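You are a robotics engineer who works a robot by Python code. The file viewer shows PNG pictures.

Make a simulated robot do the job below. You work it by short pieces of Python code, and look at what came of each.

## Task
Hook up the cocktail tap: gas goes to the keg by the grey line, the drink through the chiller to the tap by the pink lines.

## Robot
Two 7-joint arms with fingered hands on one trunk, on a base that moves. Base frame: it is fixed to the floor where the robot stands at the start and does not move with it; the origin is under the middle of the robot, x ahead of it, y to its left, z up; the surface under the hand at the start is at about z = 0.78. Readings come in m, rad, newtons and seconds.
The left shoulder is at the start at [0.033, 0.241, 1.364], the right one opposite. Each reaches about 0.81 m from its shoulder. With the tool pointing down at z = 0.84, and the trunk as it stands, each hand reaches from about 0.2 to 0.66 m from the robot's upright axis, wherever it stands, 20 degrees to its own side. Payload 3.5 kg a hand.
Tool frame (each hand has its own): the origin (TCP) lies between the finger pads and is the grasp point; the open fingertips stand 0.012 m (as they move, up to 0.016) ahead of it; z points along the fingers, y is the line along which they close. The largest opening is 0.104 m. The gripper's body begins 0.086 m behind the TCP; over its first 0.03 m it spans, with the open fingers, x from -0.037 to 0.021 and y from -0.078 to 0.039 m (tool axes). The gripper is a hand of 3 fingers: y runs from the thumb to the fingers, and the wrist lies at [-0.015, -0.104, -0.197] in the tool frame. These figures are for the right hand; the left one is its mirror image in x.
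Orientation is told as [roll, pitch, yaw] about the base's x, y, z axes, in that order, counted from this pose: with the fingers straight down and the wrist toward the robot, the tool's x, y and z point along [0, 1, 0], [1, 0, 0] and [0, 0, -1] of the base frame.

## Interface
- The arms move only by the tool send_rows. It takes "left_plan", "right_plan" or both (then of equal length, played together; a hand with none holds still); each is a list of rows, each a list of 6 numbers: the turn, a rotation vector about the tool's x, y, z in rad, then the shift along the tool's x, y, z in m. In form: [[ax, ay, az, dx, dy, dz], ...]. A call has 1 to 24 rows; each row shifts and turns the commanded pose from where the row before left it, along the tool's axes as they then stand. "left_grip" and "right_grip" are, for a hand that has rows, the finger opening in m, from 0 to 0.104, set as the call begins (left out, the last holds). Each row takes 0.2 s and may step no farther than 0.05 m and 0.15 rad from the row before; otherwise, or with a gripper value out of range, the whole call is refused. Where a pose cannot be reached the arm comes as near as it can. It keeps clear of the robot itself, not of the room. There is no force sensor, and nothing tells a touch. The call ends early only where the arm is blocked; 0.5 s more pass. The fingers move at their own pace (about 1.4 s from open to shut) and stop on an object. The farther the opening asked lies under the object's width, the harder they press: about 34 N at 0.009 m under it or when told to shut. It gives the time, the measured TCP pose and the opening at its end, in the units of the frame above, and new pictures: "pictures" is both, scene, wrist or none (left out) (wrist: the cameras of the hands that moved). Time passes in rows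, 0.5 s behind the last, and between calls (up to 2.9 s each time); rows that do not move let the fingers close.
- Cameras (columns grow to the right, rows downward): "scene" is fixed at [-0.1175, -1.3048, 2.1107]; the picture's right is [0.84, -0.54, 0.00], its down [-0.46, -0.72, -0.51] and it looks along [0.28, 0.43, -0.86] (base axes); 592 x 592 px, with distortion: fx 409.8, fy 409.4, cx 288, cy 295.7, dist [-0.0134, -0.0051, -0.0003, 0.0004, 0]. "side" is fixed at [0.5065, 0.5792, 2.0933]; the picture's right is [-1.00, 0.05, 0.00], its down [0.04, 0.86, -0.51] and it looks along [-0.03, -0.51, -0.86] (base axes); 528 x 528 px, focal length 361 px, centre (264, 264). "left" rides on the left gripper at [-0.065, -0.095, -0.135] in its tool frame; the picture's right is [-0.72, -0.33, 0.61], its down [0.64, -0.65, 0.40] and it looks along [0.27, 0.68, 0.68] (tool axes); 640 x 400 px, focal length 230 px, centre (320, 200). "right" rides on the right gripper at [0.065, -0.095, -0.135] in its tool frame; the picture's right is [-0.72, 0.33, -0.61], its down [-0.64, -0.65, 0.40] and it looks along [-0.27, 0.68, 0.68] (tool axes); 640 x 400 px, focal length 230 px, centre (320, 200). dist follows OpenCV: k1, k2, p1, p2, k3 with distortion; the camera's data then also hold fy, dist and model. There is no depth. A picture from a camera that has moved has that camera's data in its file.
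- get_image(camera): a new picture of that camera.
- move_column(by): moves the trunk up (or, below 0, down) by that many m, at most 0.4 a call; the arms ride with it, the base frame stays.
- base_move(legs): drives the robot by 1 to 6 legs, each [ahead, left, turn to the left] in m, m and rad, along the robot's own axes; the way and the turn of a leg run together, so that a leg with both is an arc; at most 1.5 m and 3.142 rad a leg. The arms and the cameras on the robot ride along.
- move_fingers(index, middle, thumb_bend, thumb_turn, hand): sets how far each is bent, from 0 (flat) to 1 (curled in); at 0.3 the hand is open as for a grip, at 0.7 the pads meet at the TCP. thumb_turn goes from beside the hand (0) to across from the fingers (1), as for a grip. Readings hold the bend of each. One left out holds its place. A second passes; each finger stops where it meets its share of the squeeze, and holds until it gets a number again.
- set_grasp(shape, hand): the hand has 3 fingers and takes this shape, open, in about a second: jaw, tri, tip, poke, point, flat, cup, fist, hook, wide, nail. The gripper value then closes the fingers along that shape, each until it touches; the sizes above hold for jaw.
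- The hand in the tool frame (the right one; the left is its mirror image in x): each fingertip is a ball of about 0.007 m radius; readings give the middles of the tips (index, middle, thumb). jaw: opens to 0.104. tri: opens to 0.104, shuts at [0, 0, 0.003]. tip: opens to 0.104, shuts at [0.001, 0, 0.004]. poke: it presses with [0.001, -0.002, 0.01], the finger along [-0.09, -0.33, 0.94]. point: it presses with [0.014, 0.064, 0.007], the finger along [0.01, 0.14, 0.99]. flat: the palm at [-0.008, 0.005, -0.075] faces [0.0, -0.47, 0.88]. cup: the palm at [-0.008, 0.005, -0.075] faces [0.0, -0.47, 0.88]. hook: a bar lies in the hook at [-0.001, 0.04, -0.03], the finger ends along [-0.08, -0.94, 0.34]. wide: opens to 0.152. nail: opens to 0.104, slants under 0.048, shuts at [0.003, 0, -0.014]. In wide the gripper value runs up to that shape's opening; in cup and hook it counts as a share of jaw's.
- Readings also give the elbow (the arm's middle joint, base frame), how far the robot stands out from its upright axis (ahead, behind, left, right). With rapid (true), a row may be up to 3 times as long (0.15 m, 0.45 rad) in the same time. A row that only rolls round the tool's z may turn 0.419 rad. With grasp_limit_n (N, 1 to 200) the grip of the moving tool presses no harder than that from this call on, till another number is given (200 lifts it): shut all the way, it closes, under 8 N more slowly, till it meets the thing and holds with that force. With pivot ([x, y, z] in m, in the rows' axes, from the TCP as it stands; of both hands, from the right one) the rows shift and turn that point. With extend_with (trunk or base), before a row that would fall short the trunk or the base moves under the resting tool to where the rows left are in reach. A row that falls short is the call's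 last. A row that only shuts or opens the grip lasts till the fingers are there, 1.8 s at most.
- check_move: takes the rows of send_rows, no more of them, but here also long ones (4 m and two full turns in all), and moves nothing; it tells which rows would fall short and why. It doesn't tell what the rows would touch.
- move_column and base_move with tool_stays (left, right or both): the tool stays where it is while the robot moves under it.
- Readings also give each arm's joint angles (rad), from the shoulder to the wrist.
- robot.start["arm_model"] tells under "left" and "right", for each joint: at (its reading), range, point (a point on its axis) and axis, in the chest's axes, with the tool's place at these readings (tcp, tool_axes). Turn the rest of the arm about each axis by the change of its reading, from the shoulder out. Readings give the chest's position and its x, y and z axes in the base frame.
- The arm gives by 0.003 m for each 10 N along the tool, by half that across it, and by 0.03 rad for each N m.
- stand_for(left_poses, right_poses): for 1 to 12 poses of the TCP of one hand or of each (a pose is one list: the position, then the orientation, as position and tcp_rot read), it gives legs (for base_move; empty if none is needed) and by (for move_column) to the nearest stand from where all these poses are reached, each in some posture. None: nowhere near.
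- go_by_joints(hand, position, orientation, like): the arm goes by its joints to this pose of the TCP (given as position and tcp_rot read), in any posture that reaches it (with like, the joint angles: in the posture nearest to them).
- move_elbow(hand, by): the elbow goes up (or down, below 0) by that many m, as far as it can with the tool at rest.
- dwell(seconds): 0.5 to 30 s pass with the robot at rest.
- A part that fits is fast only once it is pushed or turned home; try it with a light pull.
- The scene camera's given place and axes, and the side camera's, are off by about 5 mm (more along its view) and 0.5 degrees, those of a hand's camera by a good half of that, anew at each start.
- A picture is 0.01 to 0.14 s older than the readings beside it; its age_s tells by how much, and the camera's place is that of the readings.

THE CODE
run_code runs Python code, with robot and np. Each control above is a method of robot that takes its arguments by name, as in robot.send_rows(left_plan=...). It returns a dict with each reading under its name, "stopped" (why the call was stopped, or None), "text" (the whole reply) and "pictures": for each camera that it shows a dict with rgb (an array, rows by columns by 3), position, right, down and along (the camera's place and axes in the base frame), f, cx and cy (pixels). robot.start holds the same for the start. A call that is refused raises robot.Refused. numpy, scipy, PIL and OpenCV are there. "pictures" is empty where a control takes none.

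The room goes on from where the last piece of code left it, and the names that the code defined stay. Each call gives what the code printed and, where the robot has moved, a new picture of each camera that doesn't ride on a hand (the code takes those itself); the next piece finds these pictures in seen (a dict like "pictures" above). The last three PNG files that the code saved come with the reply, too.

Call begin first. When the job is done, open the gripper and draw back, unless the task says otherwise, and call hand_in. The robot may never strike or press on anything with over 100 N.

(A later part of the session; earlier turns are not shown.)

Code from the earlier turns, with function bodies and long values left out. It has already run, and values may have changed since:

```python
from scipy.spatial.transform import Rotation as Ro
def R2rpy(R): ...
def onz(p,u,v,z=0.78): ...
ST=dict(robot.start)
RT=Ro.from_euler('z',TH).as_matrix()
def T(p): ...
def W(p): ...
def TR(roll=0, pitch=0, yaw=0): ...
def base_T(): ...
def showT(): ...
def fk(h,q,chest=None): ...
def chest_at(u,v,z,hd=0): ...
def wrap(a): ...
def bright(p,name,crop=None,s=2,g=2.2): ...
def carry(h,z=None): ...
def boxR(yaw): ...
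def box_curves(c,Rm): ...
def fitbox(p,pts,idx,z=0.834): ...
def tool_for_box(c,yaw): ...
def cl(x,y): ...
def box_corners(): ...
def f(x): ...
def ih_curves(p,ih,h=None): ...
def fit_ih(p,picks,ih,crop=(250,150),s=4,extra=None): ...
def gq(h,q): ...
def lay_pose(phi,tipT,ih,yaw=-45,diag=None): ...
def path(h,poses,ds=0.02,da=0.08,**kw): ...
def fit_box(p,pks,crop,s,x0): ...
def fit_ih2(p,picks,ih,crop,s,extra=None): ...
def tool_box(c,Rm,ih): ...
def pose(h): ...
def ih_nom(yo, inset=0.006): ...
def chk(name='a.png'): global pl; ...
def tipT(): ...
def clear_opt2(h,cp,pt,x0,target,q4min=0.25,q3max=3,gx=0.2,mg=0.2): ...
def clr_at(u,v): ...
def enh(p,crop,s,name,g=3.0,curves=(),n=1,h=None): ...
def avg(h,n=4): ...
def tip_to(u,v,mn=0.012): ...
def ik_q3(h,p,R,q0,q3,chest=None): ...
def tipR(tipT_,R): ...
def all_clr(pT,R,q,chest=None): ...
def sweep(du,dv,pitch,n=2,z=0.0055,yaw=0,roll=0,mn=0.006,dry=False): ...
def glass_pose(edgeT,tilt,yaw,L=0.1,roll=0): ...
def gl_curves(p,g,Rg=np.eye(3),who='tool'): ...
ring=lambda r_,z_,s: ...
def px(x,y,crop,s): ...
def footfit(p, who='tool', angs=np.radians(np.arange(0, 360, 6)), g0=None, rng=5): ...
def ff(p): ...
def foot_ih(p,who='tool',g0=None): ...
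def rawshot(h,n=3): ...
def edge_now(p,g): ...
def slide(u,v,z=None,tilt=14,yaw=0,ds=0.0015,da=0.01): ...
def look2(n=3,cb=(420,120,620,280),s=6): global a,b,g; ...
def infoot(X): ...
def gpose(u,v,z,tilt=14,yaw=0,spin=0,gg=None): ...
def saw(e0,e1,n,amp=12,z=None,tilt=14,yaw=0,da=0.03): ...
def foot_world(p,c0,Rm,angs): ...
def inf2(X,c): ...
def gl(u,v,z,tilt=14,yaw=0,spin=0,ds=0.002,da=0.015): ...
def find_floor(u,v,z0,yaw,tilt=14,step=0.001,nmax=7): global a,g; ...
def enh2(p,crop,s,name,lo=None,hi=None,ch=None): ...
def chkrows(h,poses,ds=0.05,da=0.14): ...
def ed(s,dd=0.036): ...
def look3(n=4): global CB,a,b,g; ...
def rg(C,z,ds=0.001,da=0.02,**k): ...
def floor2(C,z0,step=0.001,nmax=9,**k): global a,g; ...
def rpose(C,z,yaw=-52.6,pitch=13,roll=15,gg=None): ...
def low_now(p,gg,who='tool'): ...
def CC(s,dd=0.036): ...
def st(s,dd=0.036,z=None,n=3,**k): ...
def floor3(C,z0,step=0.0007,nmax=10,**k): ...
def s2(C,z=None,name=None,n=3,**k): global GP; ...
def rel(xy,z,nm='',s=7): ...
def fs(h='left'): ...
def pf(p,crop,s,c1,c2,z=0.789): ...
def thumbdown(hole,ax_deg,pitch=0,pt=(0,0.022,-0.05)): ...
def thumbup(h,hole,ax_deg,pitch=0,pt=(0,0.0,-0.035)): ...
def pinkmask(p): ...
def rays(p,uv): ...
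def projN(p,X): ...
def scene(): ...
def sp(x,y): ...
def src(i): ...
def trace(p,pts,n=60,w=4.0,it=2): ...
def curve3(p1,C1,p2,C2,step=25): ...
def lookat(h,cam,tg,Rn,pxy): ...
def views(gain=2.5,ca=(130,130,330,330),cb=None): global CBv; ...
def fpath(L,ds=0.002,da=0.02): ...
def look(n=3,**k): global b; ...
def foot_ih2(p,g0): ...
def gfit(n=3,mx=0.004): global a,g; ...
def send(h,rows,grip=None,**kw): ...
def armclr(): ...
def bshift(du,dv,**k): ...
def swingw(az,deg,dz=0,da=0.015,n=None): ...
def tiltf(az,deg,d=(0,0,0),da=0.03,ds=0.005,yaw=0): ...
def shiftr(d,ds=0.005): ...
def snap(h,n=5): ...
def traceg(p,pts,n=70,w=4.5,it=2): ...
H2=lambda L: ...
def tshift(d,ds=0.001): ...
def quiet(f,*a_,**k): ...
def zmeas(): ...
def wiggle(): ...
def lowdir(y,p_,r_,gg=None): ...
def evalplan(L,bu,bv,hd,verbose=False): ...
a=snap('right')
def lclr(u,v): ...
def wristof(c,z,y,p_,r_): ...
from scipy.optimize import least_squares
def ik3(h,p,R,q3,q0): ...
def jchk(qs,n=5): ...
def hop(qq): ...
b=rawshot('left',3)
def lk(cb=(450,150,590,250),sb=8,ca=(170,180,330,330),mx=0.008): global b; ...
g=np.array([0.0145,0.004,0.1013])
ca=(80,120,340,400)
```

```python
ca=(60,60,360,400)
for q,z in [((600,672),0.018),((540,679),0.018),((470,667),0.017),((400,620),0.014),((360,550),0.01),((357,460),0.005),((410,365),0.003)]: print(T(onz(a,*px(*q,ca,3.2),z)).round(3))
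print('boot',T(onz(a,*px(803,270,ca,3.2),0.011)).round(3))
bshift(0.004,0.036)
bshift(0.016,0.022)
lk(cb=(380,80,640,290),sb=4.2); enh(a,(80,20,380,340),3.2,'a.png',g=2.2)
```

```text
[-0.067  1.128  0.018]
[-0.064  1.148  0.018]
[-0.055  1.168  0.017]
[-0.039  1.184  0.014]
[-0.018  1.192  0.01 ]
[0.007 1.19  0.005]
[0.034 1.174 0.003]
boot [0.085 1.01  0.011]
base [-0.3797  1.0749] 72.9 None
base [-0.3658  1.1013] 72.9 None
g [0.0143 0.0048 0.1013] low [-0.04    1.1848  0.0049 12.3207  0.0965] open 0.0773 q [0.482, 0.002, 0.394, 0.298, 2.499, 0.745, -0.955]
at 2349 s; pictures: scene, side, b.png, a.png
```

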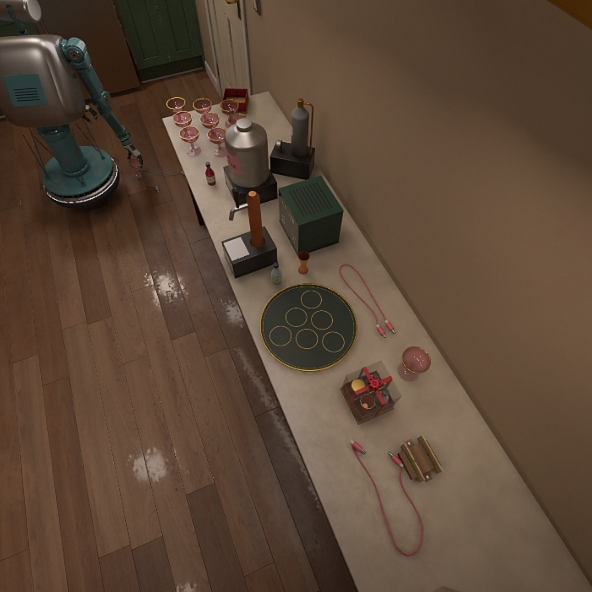

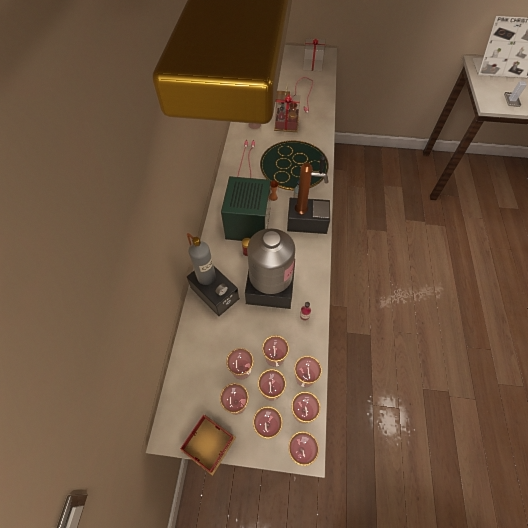

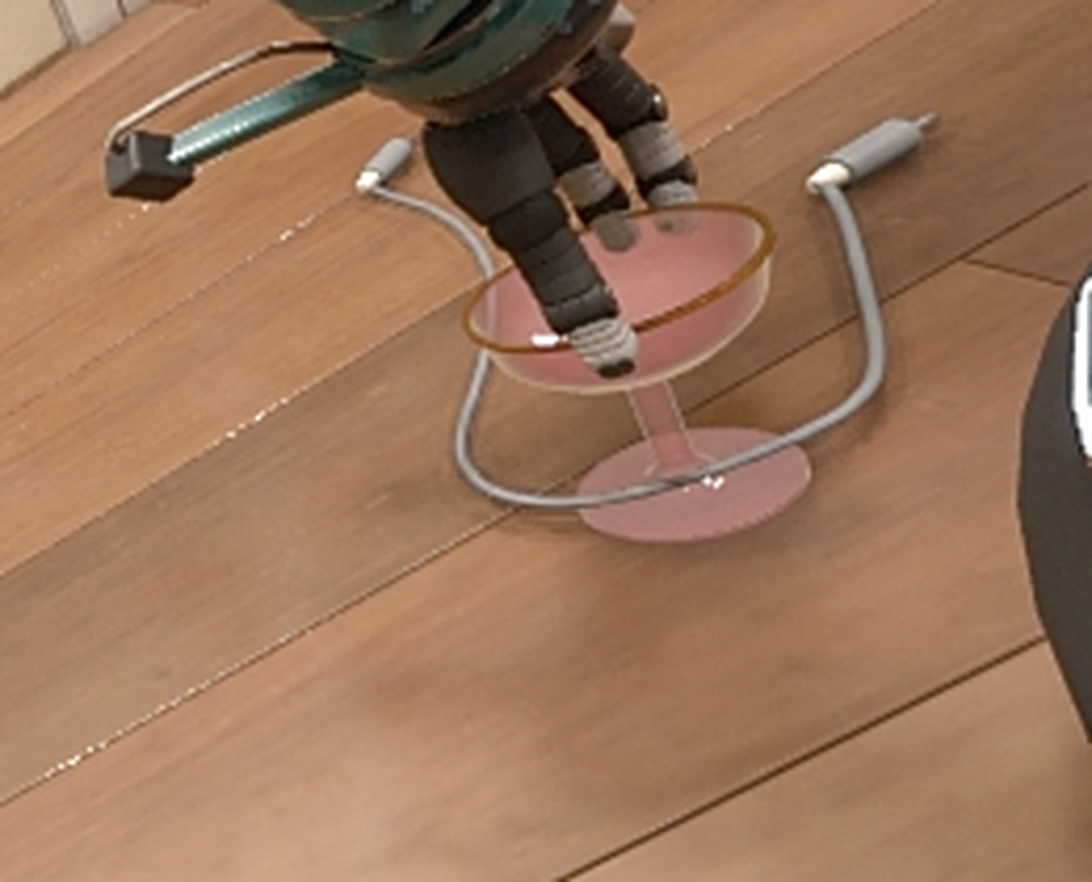

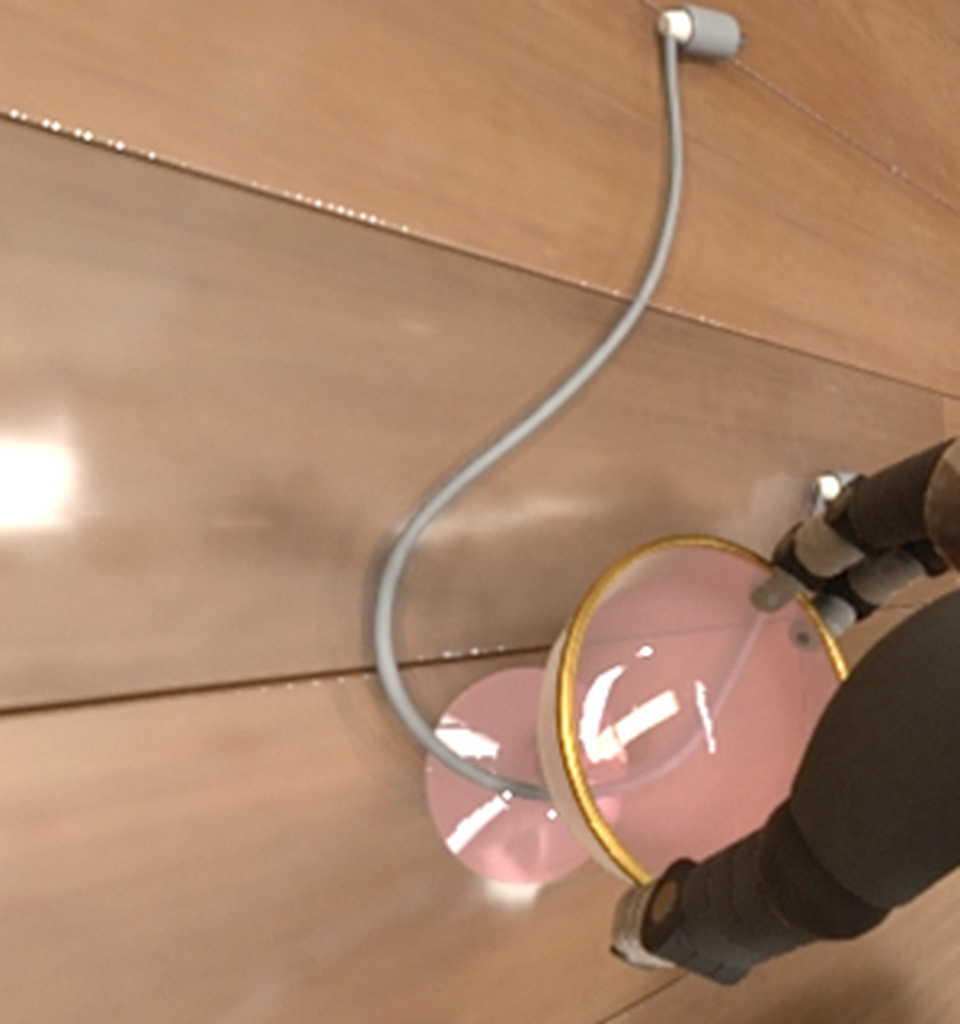

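```python
ca=(80,20,380,340); cb=(380,80,640,290)
P1=np.array([T(onz(a,*px(x,y,ca,3.2),z)) for x,y,z in [(545,795,.018),(490,780,.017),(425,740,.016),(390,685,.014),(385,610,.01),(415,525,.006),(500,445,.003),(590,365,.003),(650,280,.003),(677,180,.004),(672,25,.009)]])
P2=np.array([T(onz(b,*px(x,y,cb,4.2),z)) for x,y,z in [(690,478,.018),(780,443,.021),(845,410,.019),(877,365,.012),(868,295,.006),(850,225,.006),(828,178,.01)]])
al=lambda P:np.linalg.norm(np.diff(P,axis=0),axis=1).sum()
print(P1.round(3),al(P1)); print(P2.round(3),al(P2))
```

```text
[[-0.048  1.185  0.018]
 [-0.039  1.203  0.017]
 [-0.023  1.221  0.016]
 [-0.005  1.229  0.014]
 [ 0.017  1.228  0.01 ]
 [ 0.043  1.216  0.006]
 [ 0.072  1.184  0.003]
 [ 0.108  1.144  0.003]
 [ 0.151  1.11   0.003]
 [ 0.201  1.091  0.004]
 [ 0.269  1.091  0.009]] 0.3889917369932996
[[-0.041  1.185  0.018]
 [-0.048  1.156  0.021]
 [-0.048  1.13   0.019]
 [-0.033  1.101  0.012]
 [ 0.002  1.064  0.006]
 [ 0.04   1.03   0.006]
 [ 0.067  1.01   0.01 ]] 0.2253179098247994
at 2349 s; pictures: none, as the robot has not moved
```

```python
L=[((-0.024,1.207),0.003,-48,12,15),((-0.002,1.221),0.003,-48,13,9),((0.024,1.223),0.003,-48,14,4)]
print([lowdir(*l[2:]) for l in L]); print([wristof(*l)[0].round(3) for l in L])
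txt=chkrows('right',[rpose(c,z,yaw=y,pitch=p_,roll=r_) for c,z,y,p_,r_ in L],ds=0.02,da=0.05); print(txt[:100])
if 'every row' in txt:
    r=fpath(L,ds=0.005,da=0.025); lk(cb=(340,60,640,290),sb=3.7); enh(a,(80,20,380,340),3.2,'a.png',g=2.2)
```

```text
[(np.float64(-12.8), np.float64(12.0)), (np.float64(-43.0), np.float64(10.9)), (np.float64(-67.1), np.float64(12.5))]
[array([-0.016,  1.274,  0.322]), array([-0.014,  1.263,  0.326]), array([-0.004,  1.243,  0.328])]
every row is in reach
right fingertips at the last pose, as now bent (base frame): [[0.263, 1.147, 0
right T [0.0321 1.2034 0.1104] err mm [ 0.2  0.  -0.4] rot [1. 2. 4.] q [0.368, 0.01, 0.436, 0.504, 2.529, 0.593, -0.953]
g [0.0121 0.0048 0.1013] low [  0.0214   1.221    0.0031  12.3451 -60.4182] open 0.0773 q [0.368, 0.01, 0.436, 0.504, 2.529, 0.593, -0.953]
at 2352 s; pictures: scene, side, b.png, a.png
```

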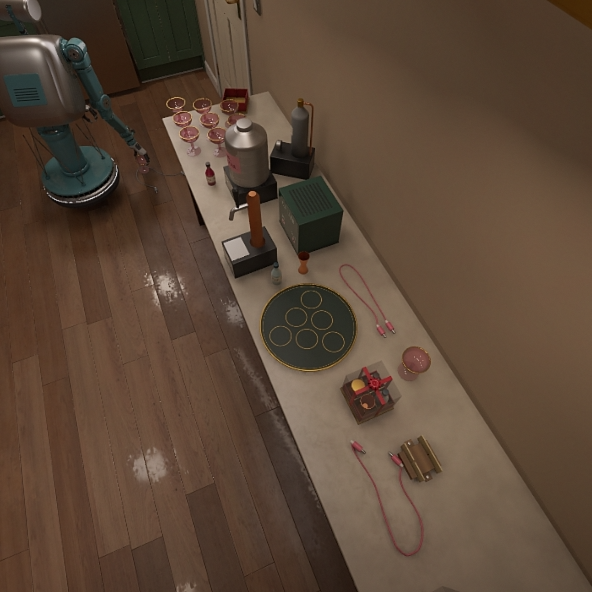

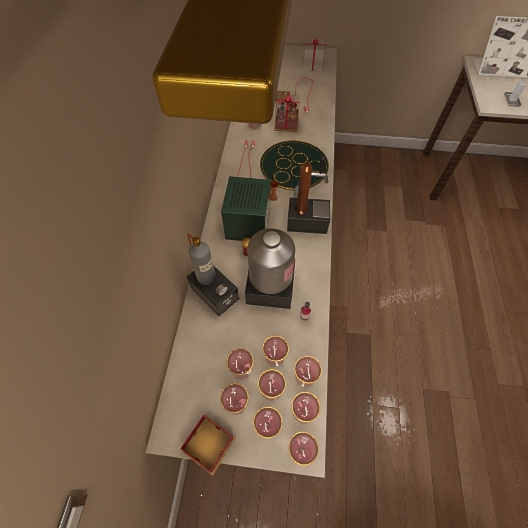

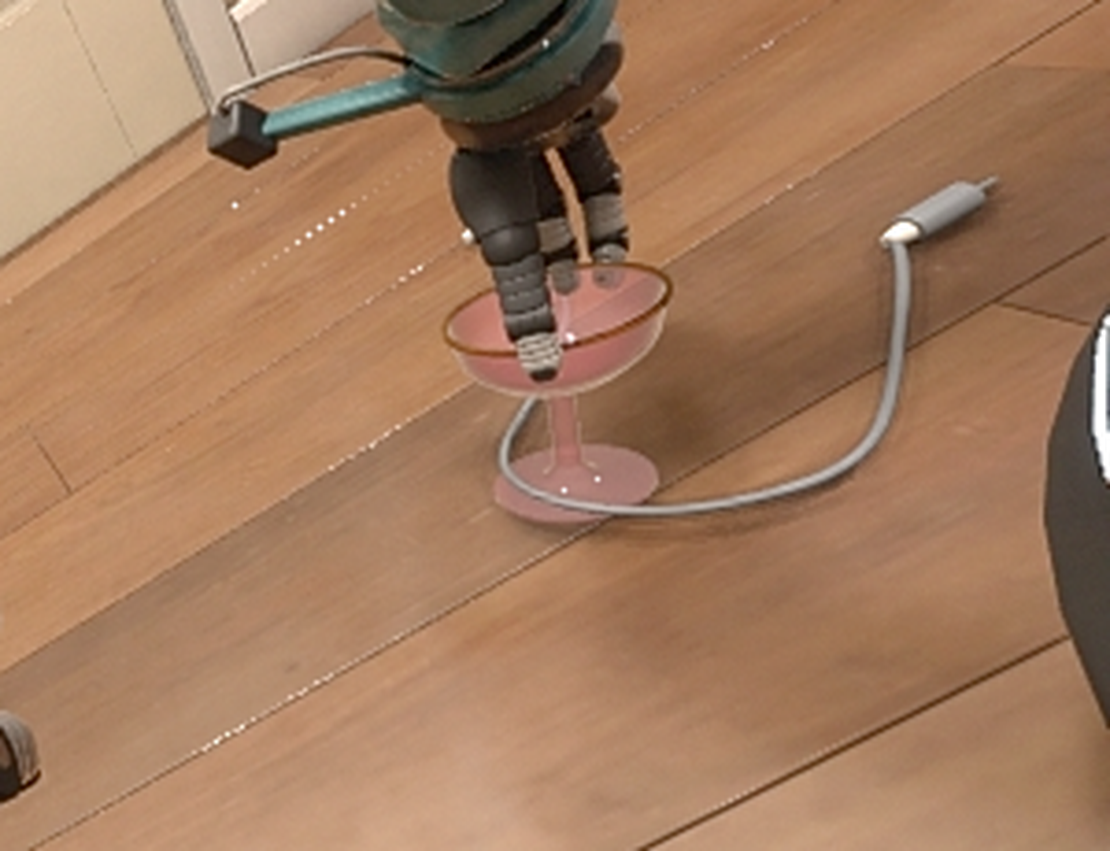

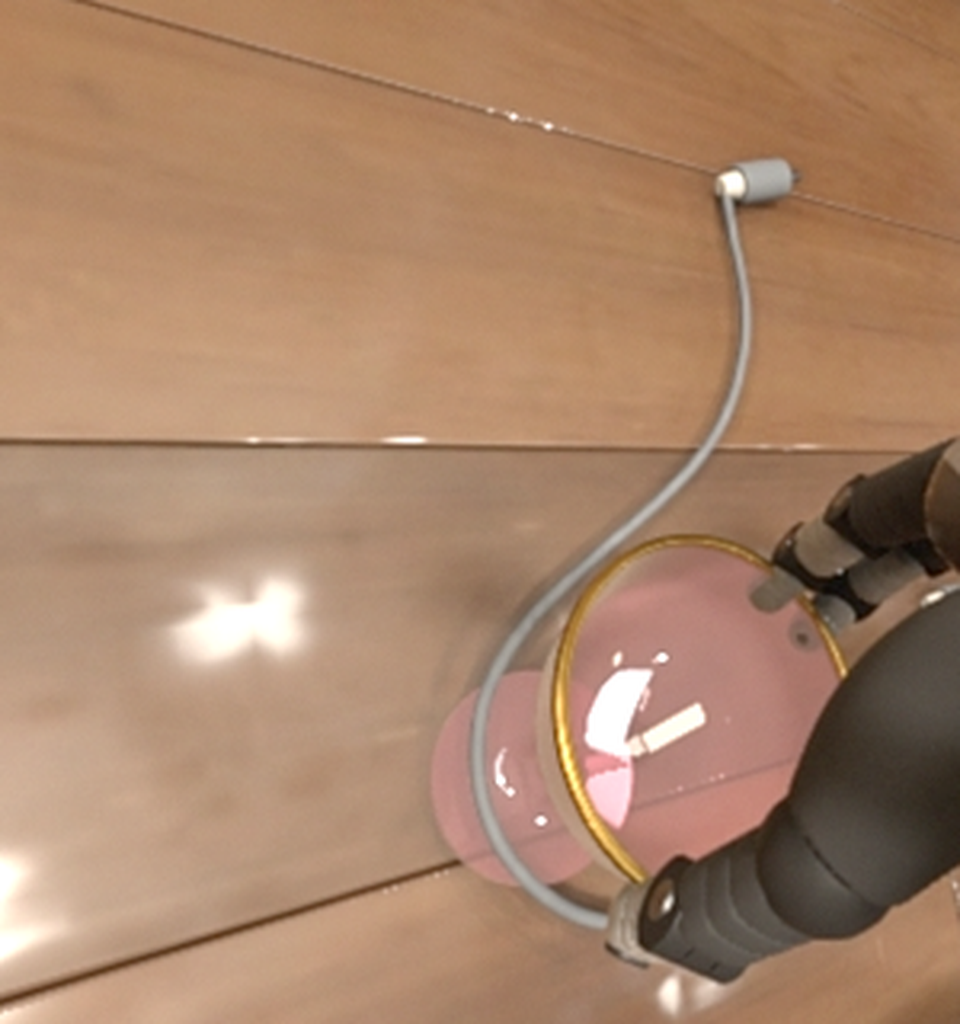

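```python
L=[((0.021,1.238),0.003,-48,17,2),((0.016,1.252),0.003,-48,24,0)]
print([lowdir(*l[2:]) for l in L]); print([wristof(*l)[0].round(3) for l in L])
txt=chkrows('right',[rpose(c,z,yaw=y,pitch=p_,roll=r_) for c,z,y,p_,r_ in L],ds=0.02,da=0.05); print(txt[:100])
if 'every row' in txt:
    r=fpath(L,ds=0.004,da=0.025); lk(cb=(340,60,640,290),sb=3.7); enh(a,(100,60,400,380),3.2,'a.png',g=2.2)
```

```text
[(np.float64(-66.2), np.float64(15.6)), (np.float64(-65.7), np.float64(22.8))]
[array([-0.002,  1.24 ,  0.33 ]), array([0.011, 1.218, 0.333])]
every row is in reach
right fingertips at the last pose, as now bent (base frame): [[0.264, 1.163, 0
right T [0.0334 1.2174 0.1125] err mm [1.7 0.9 1.4] rot [-0. -3.  4.] q [0.295, 0.024, 0.456, 0.604, 2.873, 0.471, -1.237]
g [0.0121 0.0058 0.1013] low [  0.0178   1.2519   0.0035  22.2388 -66.3971] open 0.0778 q [0.295, 0.024, 0.456, 0.604, 2.873, 0.471, -1.237]
at 2355 s; pictures: scene, side, b.png, a.png
```

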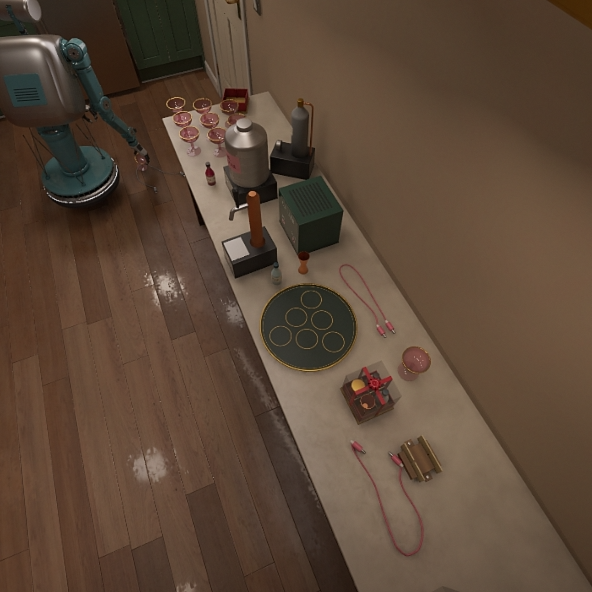

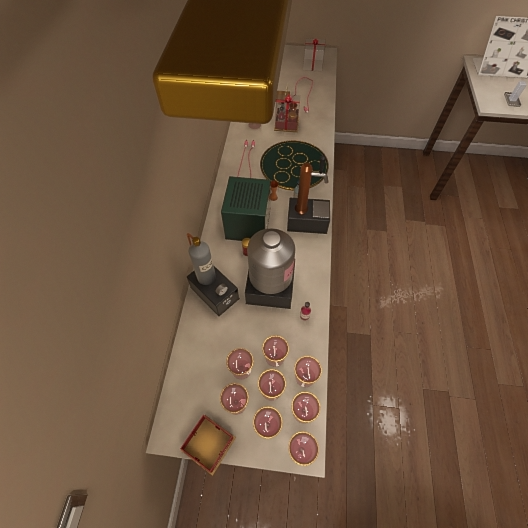

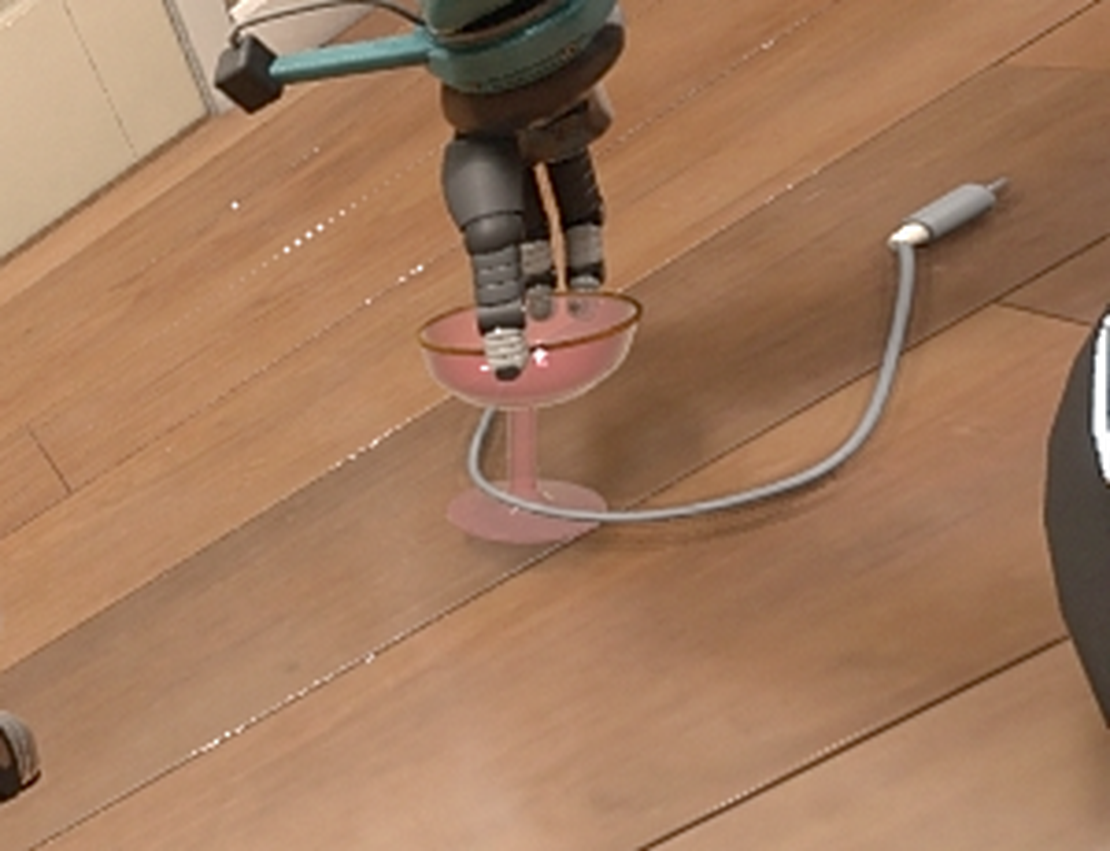

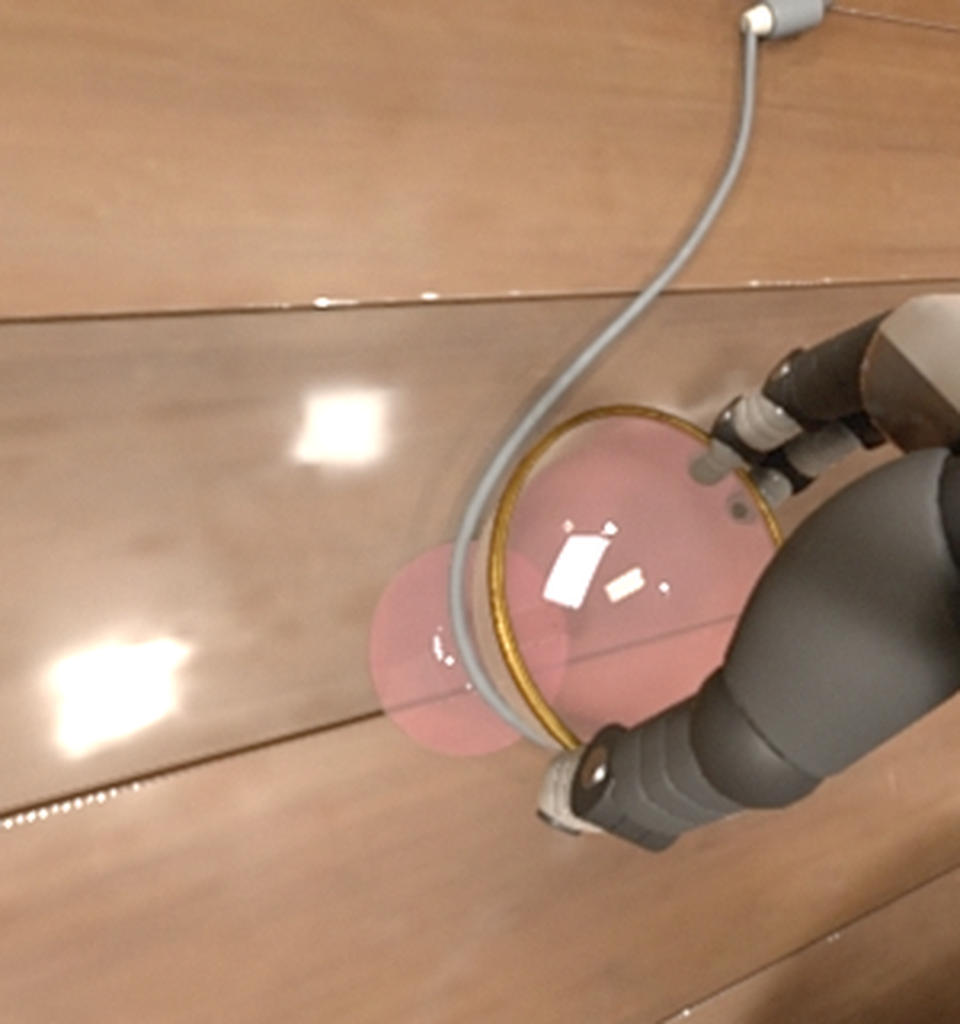

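```python
ca=(100,60,400,380); cb=(340,60,640,290)
P1=np.array([T(onz(a,*px(x,y,ca,3.2),z)) for x,y,z in [(462,635,.024),(459,570,.024),(480,500,.02),(530,425,.012),(600,345,.005),(680,262,.003),(738,160,.003),(757,20,.009)]])
P2=np.array([T(onz(b,*px(x,y,cb,3.7),z)) for x,y,z in [(510,499,.024),(600,517,.022),(700,507,.016),(800,478,.008),(860,435,.004),(890,360,.003),(905,290,.005),(905,238,.01)]])
print(P1.round(3),al(P1)); print(P2.round(3),al(P2))
p0,R0_=pose('right')
for nm,l in [('now',((0.018,1.252),0.0035,-48,24,0)),('a',((0.018,1.25),0.05,-48,32,2)),('b',((0.05,1.2),0.15,-48,32,2)),('c',((0.05,1.2),0.15,-48,40,2))]:
    p,R=rpose(l[0],l[1],yaw=l[2],pitch=l[3],roll=l[4])
    for q3 in (0,0.45,0.9):
        q,e=ik3('right',W(p),R,q3,np.array([0.2,0.02,q3,1.0,2.87,0.47,-1.24])); print(nm,q.round(2),'%.4f'%e)
```

```text
[[0.023 1.257 0.024]
 [0.044 1.254 0.024]
 [0.065 1.244 0.02 ]
 [0.09  1.221 0.012]
 [0.119 1.187 0.005]
 [0.152 1.144 0.003]
 [0.198 1.107 0.003]
 [0.263 1.087 0.009]] 0.306097057799899
[[ 0.024  1.254  0.024]
 [-0.012  1.235  0.022]
 [-0.03   1.202  0.016]
 [-0.037  1.161  0.008]
 [-0.03   1.125  0.004]
 [-0.002  1.08   0.003]
 [ 0.028  1.039  0.005]
 [ 0.053  1.011  0.01 ]] 0.29962533248486306
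now [ 0.27  0.16  0.    0.6   3.06  0.5  -0.94] 0.0000
now [ 0.3   0.03  0.45  0.6   2.88  0.47 -1.24] 0.0000
now [ 0.38 -0.07  0.9   0.6   2.72  0.42 -1.55] 0.0000
a [ 0.03  0.28  0.    1.02  3.48  0.65 -1.21] 0.0000
a [ 0.08  0.05  0.45  1.02  3.34  0.72 -1.6 ] 0.0000
a [ 0.23 -0.14  0.9   1.02  3.18  0.75 -1.98] 0.0000
b [-0.37  0.55  0.    1.56  3.62  0.77 -0.99] 0.0000
b [-0.27  0.13  0.45  1.56  3.53  0.97 -1.55] 0.0000
b [-0.02 -0.18  0.9   1.56  3.36  1.1  -2.02] 0.0000
c [-0.37  0.61  0.    1.42  3.98  0.6  -1.29] 0.0000
c [-0.28  0.23  0.45  1.42  3.84  0.9  -1.73] 0.0000
c [-0.05 -0.06  0.9   1.42  3.61  1.12 -2.12] 0.0000
at 2355 s; pictures: none, as the robot has not moved
```

```python
showT(); bu,bv=base_T()[0]; hd=np.degrees(base_T()[1])
def solve_sing(C,z,yaw,q3,q5,q6,ch=None,x0=None):
    # unknown q1,q2,q4,q7 ; constraints: foot centre xy, centre z, hand yaw
    def mk(x): return np.array([x[0],x[1],q3,x[2],q5,q6,x[3]])
    def f(x):
        pp,RR,_,_=fk('right',mk(x),ch) if ch is not None else fk('right',mk(x))
        c=T(pp+RR@g); Rt=RT.T@RR
        # spin measured against the no-spin tilt of the reference
        d=Ro.from_matrix(Rt@(RT.T@TR(0,0,yaw)).T).as_rotvec()
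        return np.r_[c-[C[0],C[1],z],0.1*d[2]]
    s=least_squares(f,x0 if x0 is not None else [0.2,0.05,0.8,1.63-q5]); q=mk(s.x)
    pp,RR,_,_=fk('right',q,ch) if ch is not None else fk('right',q)
    n=RT.T@RR@g; n/=np.linalg.norm(n)
    return q,np.abs(s.fun).max(),round(np.degrees(np.arctan2(-n[1],-n[0]))),round(np.degrees(np.arccos(abs(n[2])))),np.degrees(R2rpy(RT.T@RR)).round(0)
for du,dv in [(0,0),(0,0.08),(-0.04,0.12),(0,0.15)]:
    ch=chest_at(bu+du,bv+dv,0.9065,hd)
    for zc in (0.03,0.05):
        for q3 in (0.45,-0.3):
            q,e,ld,tl,rp=solve_sing((0.018,1.252),zc,-48,q3,2.8,0.0,ch); print(du,dv,zc,q.round(2),'%.4f'%e,ld,tl,rp)
```

```text
left T [-0.1817  1.4849  0.3043] rpy [-10.4 -15.    1.6] open 0.0151 q [1.171, 0.244, -1.913, 1.168, 0.424, 0.07, 0.553] elb [-0.5296  1.537   0.6587]
right T [0.0334 1.2174 0.1125] rpy [  0.1  23.9 -47.7] open 0.0778 q [0.295, 0.024, 0.456, 0.604, 2.873, 0.471, -1.237] elb [-0.0729  1.1725  0.5949]
base (array([-0.3657,  1.1015]), 1.273) chest [-0.3168  1.2622  0.907 ] t 2354.5
0 0 0.03 [ 0.19  0.03  0.45  0.48  2.8   0.   -1.02] 0.0000 -87 34 [ 16.  30. -44.]
0 0 0.03 [ 0.23  0.25 -0.3   0.4   2.8   0.   -0.27] 0.0000 -77 36 [ 11.  35. -44.]
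0 0 0.05 [ 0.08 -0.03  0.45  0.67  2.8   0.   -0.99] 0.0000 -92 38 [ 21.  30. -42.]
0 0 0.05 [ 0.1   0.3  -0.3   0.59  2.8   0.   -0.22] 0.0000 -77 40 [ 14.  38. -43.]
0 0.08 0.03 [ 0.11  0.06  0.45  0.48  2.8   0.   -1.02] 0.0000 -86 29 [ 12.  26. -45.]
0 0.08 0.03 [ 0.14  0.28 -0.3   0.4   2.8   0.   -0.28] 0.0000 -74 31 [  7.  31. -46.]
0 0.08 0.05 [-0.01  0.    0.45  0.67  2.8   0.   -0.98] 0.0000 -91 32 [ 16.  27. -44.]
0 0.08 0.05 [ 0.01  0.33 -0.3   0.59  2.8   0.   -0.22] 0.0000 -75 34 [  9.  34. -45.]
-0.04 0.12 0.03 [ 0.14  0.15  0.45  0.36  2.8   0.   -1.01] 0.0000 -88 25 [  9.  22. -46.]
-0.04 0.12 0.03 [ 0.18  0.31 -0.3   0.28  2.8   0.   -0.29] 0.0000 -77 25 [  5.  25. -47.]
-0.04 0.12 0.05 [-0.    0.09  0.45  0.59  2.8   0.   -0.96] 0.0000 -94 29 [ 14.  23. -45.]
-0.04 0.12 0.05 [ 0.03  0.37 -0.3   0.52  2.8   0.   -0.21] 0.0000 -78 30 [  8.  29. -46.]
0 0.15 0.03 [ 0.08  0.1   0.45  0.4   2.8   0.   -1.03] 0.0000 -82 23 [  7.  23. -47.]
0 0.15 0.03 [ 0.12  0.28 -0.3   0.31  2.8   0.   -0.3 ] 0.0000 -70 25 [  2.  26. -47.]
0 0.15 0.05 [-0.06  0.04  0.45  0.62  2.8   0.   -0.98] 0.0000 -89 27 [ 11.  23. -46.]
0 0.15 0.05 [-0.03  0.34 -0.3   0.54  2.8   0.   -0.24] 0.0000 -71 29 [  5.  30. -47.]
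at 2355 s; pictures: none, as the robot has not moved
```

```python
ps=[]
for zc,q5,q6 in [(0.025,2.75,0.38),(0.037,2.65,0.25),(0.05,2.55,0.12)]:
    q,e,ld,tl,rp=solve_sing((0.018,1.254),zc,-48,0.45,q5,q6); pp,RR,_,_=fk('right',q); ps.append((T(pp),RR)); print(q.round(2),e,ld,tl,rp)
txt=chkrows('right',ps,ds=0.02,da=0.05); print(txt[:100])
if 'every row' in txt:
    r=path('right',ps,ds=0.005,da=0.02); lk(cb=(340,60,640,290),sb=3.7,mx=0.02); enh(a,(100,60,400,380),3.2,'a.png',g=2.2)
```

```text
[ 0.2  -0.03  0.45  0.71  2.75  0.38 -1.07] 1.3365090284489511e-11 -82 24 [  7.  24. -47.]
[ 0.12 -0.06  0.45  0.76  2.65  0.25 -0.93] 2.5791563329491396e-11 -90 29 [ 14.  25. -45.]
[ 0.07 -0.06  0.45  0.77  2.55  0.12 -0.78] 9.211533619213341e-11 -93 35 [ 19.  28. -43.]
every row is in reach
right fingertips at the last pose, as now bent (base frame): [[0.246, 1.148, 0
right T [0.0161 1.1973 0.1333] err mm [ 1.3  1.3 -0.7] rot [-3.  1. -0.] q [0.061, -0.03, 0.361, 0.763, 2.431, 0.143, -0.569]
g [0.0088 0.005  0.1013] low [  0.0162   1.2532   0.029   34.1159 -89.4136] open 0.0764 q [0.061, -0.03, 0.361, 0.763, 2.431, 0.143, -0.569]
at 2359 s; pictures: scene, side, b.png, a.png
```

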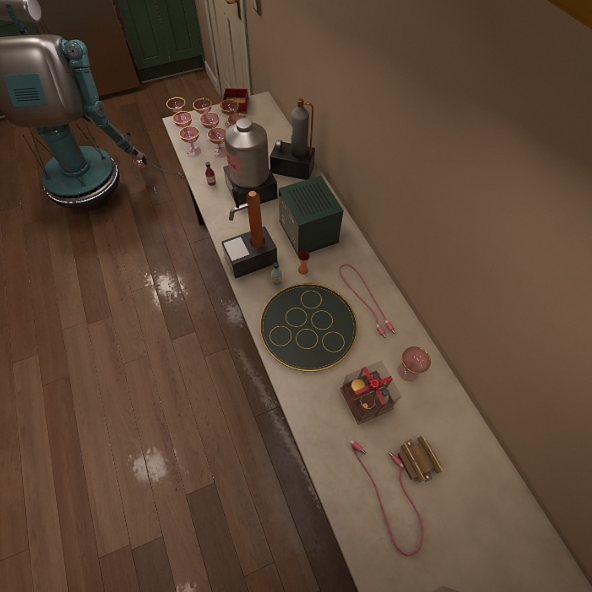

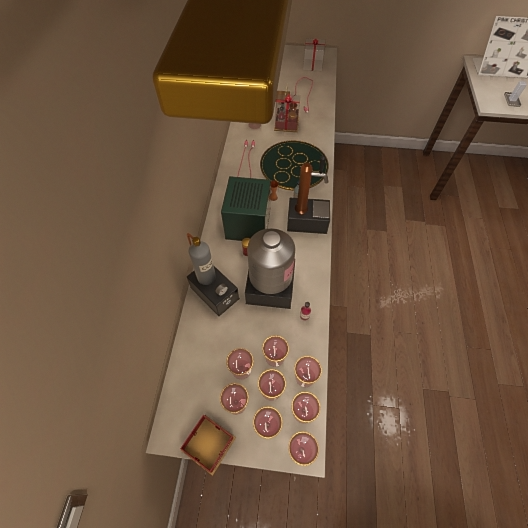

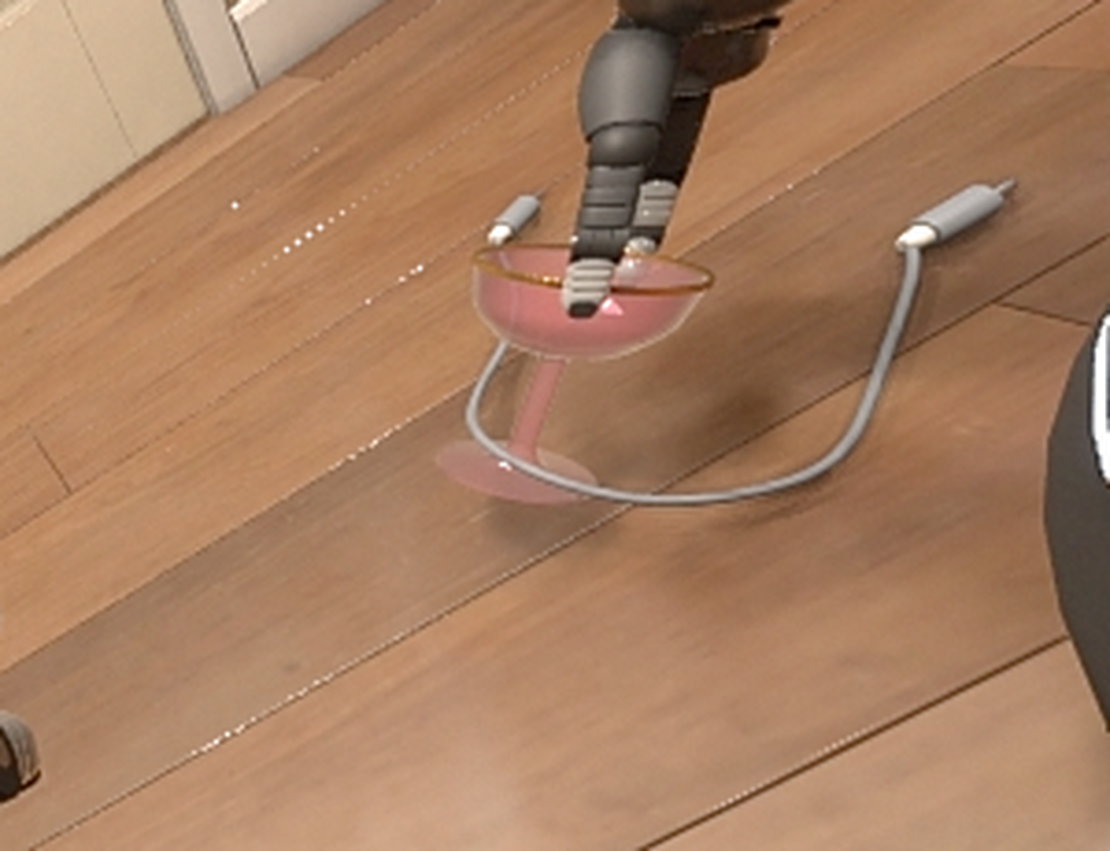

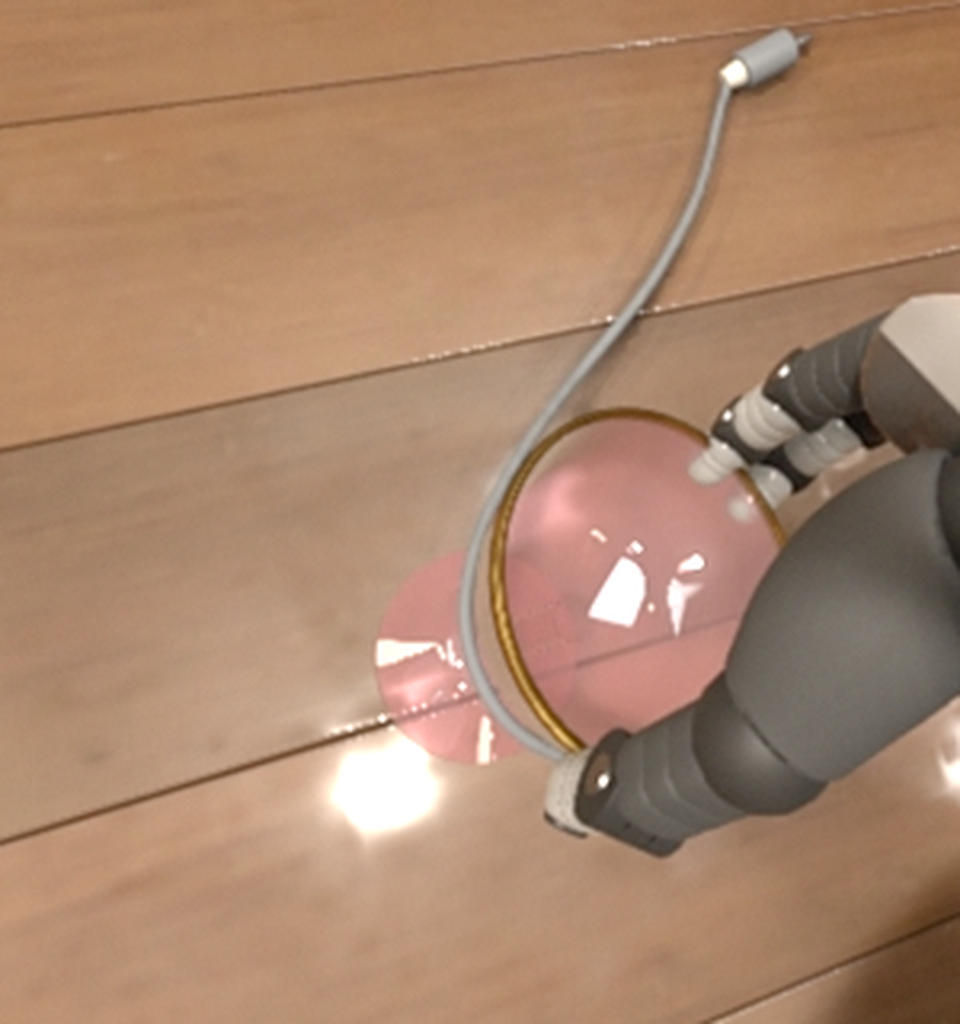

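```python
C=(0.017,1.256); HP=[]
for zc,q3,q5,q6 in [(0.055,0.35,1.75,0.10),(0.06,0.3,1.0,0.08),(0.06,0.25,0.3,0.06),(0.06,0.15,-0.1,-0.10)]:
    q,e,ld,tl,rp=solve_sing(C,zc,-48,q3,q5,q6); HP.append(q); print(q.round(2),'%.4f'%e,ld,tl,rp)
jchk(HP,3)
for qq in HP:
    try: r=hop(qq)
    except robot.Refused as e: print('refused',e,qq); break
    p_,R_=pose('right'); print('  foot',T(p_+R_@g))
    if r['stopped'] or np.abs(np.array(ST['right_joint angles'])-qq).max()>0.6: break
lk(cb=(340,60,640,290),sb=3.7,mx=0.02); enh(a,(100,60,400,380),3.2,'a.png',g=2.2)
```

```text
[ 0.05 -0.03  0.35  0.74  1.75  0.1   0.14] 0.0000 -93 37 [ 23.  28. -42.]
[0.04 0.   0.3  0.7  1.   0.08 0.97] 0.0000 -92 39 [ 24.  31. -41.]
[0.04 0.05 0.25 0.66 0.3  0.06 1.74] 0.0000 -88 41 [ 24.  33. -41.]
[ 0.01  0.1   0.15  0.78 -0.1  -0.1   2.23] 0.0000 -83 38 [ 19.  34. -42.]
[0.02  1.254 0.052] [ 21.  28. -43.] 0.279 (0.5429, 'table') camr 0.396
[0.017 1.256 0.055] [ 23.  28. -42.] 0.281 (0.542, 'table') camr 0.391
-
[0.019 1.257 0.058] [ 24.  29. -42.] 0.288 (0.5373, 'table') camr 0.391
[0.017 1.256 0.06 ] [ 24.  31. -41.] 0.294 (0.5326, 'table') camr 0.391
-
[0.018 1.258 0.061] [ 24.  32. -41.] 0.299 (0.5285, 'table') camr 0.396
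[0.017 1.256 0.06 ] [ 24.  33. -41.] 0.305 (0.5244, 'table') camr 0.401
-
[0.013 1.258 0.06 ] [ 21.  34. -41.] 0.304 (0.5164, 'table') camr 0.410
[0.017 1.256 0.06 ] [ 19.  34. -42.] 0.302 (0.5083, 'table') camr 0.417
-
None [0.038, -0.002, 0.258, 0.738, 1.817, 0.14, 0.164] 0.0764
  foot [0.0172 1.2556 0.054 ]
None [0.037, 0.002, 0.304, 0.705, 0.998, 0.079, 0.97] 0.0775
  foot [0.0169 1.256  0.0594]
None [0.042, 0.049, 0.253, 0.667, 0.354, 0.066, 1.684] 0.0775
  foot [0.0168 1.255  0.0601]
None [0.014, 0.093, 0.18, 0.773, -0.021, -0.089, 2.121] 0.0775
  foot [0.0172 1.2559 0.0595]
g [0.0074 0.0054 0.1013] low [  0.0163   1.2545   0.0367  37.978  -82.1091] open 0.0775 q [0.014, 0.093, 0.18, 0.773, -0.021, -0.089, 2.121]
at 2364 s; pictures: scene, side, b.png, a.png
```

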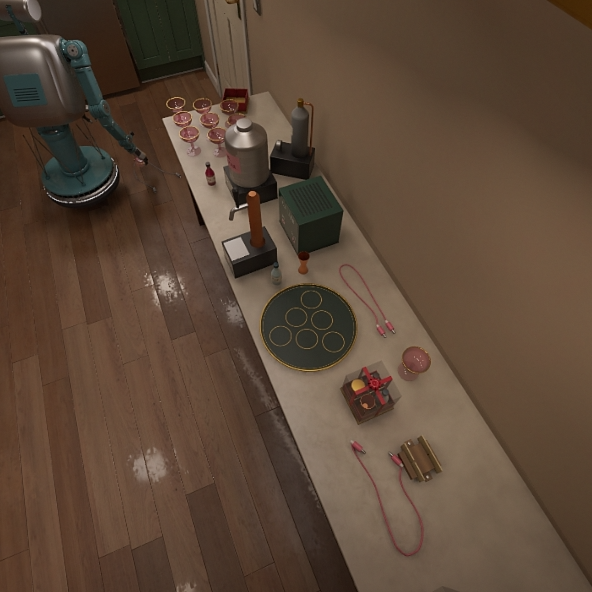

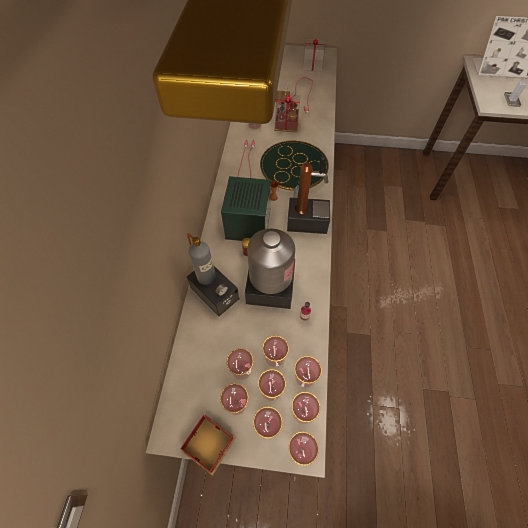

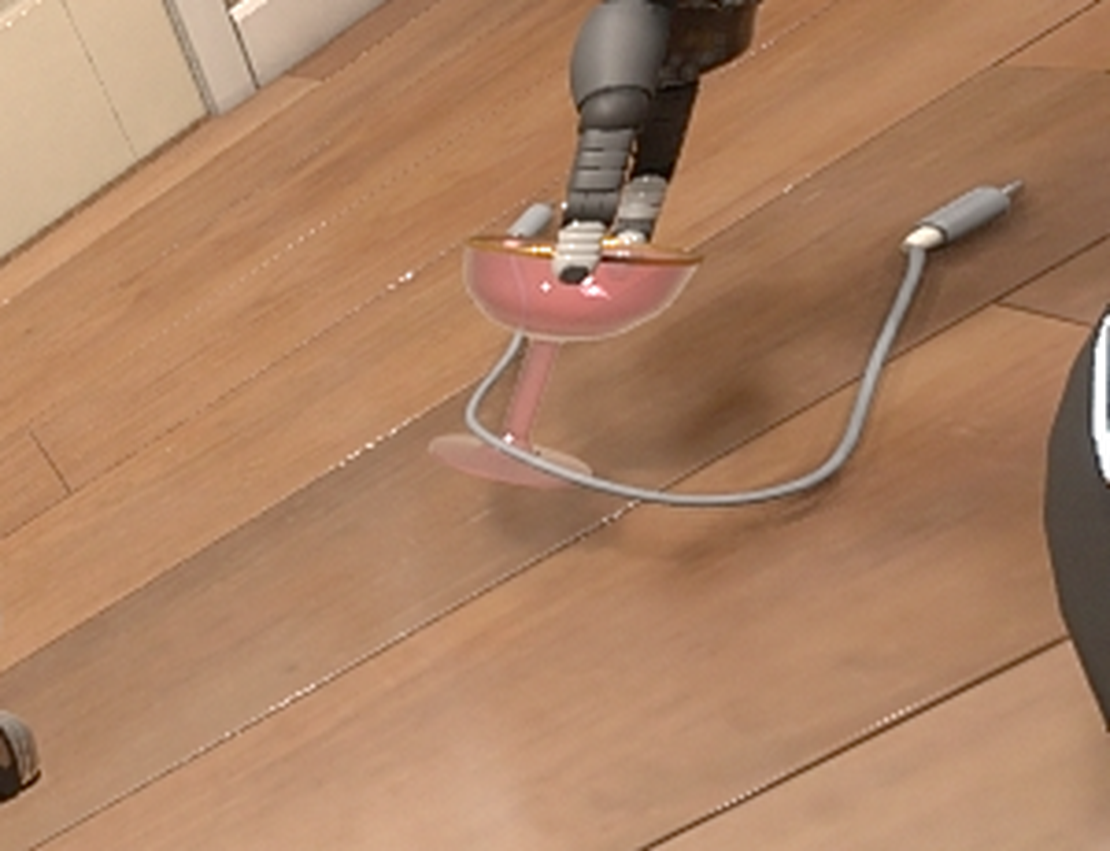

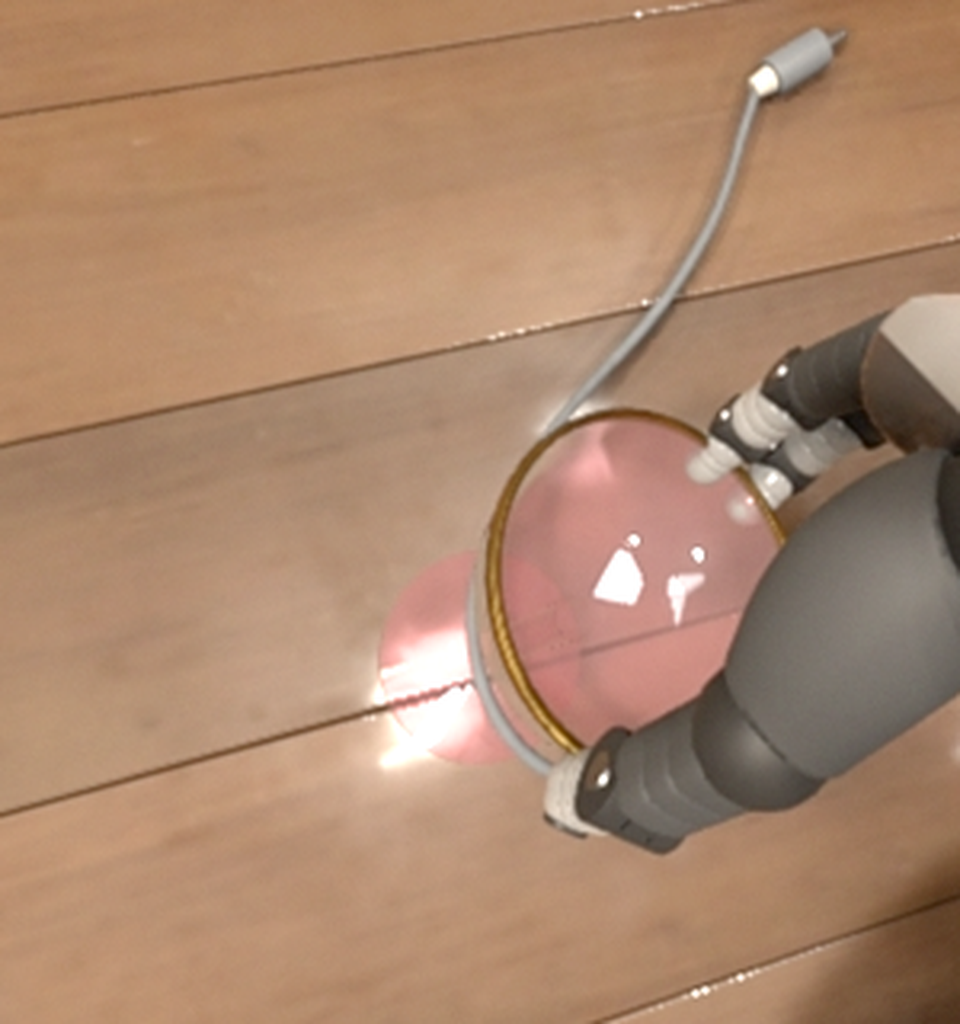

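```python
def cpose(C,zc,y,p_,r_):
    p,R=rpose(C,0,yaw=y,pitch=p_,roll=r_); p[2]+=zc-(p+T(R@g))[2]; return p,R
L=[((0.02,1.252),0.10,-46,35,-10),((0.032,1.235),0.16,-46,35,-6)]
print([lowdir(*l[2:]) for l in L])
ps=[cpose(*l) for l in L]; txt=chkrows('right',ps,ds=0.03,da=0.05); print(txt[:100])
if 'every row' in txt:
    r=path('right',ps,ds=0.007,da=0.02); lk(cb=(340,20,640,290),sb=3.7,mx=0.02); enh(a,(100,60,400,380),3.2,'a.png',g=2.2)
```

```text
[(np.float64(-70.1), np.float64(35.4)), (np.float64(-63.8), np.float64(34.0))]
every row is in reach
right fingertips at the last pose, as now bent (base frame): [[0.281, 1.133, 0
right T [0.055  1.1862 0.2459] err mm [-1.5  1.7  1.1] rot [-2.  5. -1.] q [-0.349, 0.422, 0.014, 1.531, 0.339, -0.637, 2.154]
g [0.0098 0.0066 0.1013] low [  0.0326   1.2365   0.1401  33.8408 -66.0383] open 0.0767 q [-0.349, 0.422, 0.014, 1.531, 0.339, -0.637, 2.154]
at 2369 s; pictures: scene, side, b.png, a.png
```

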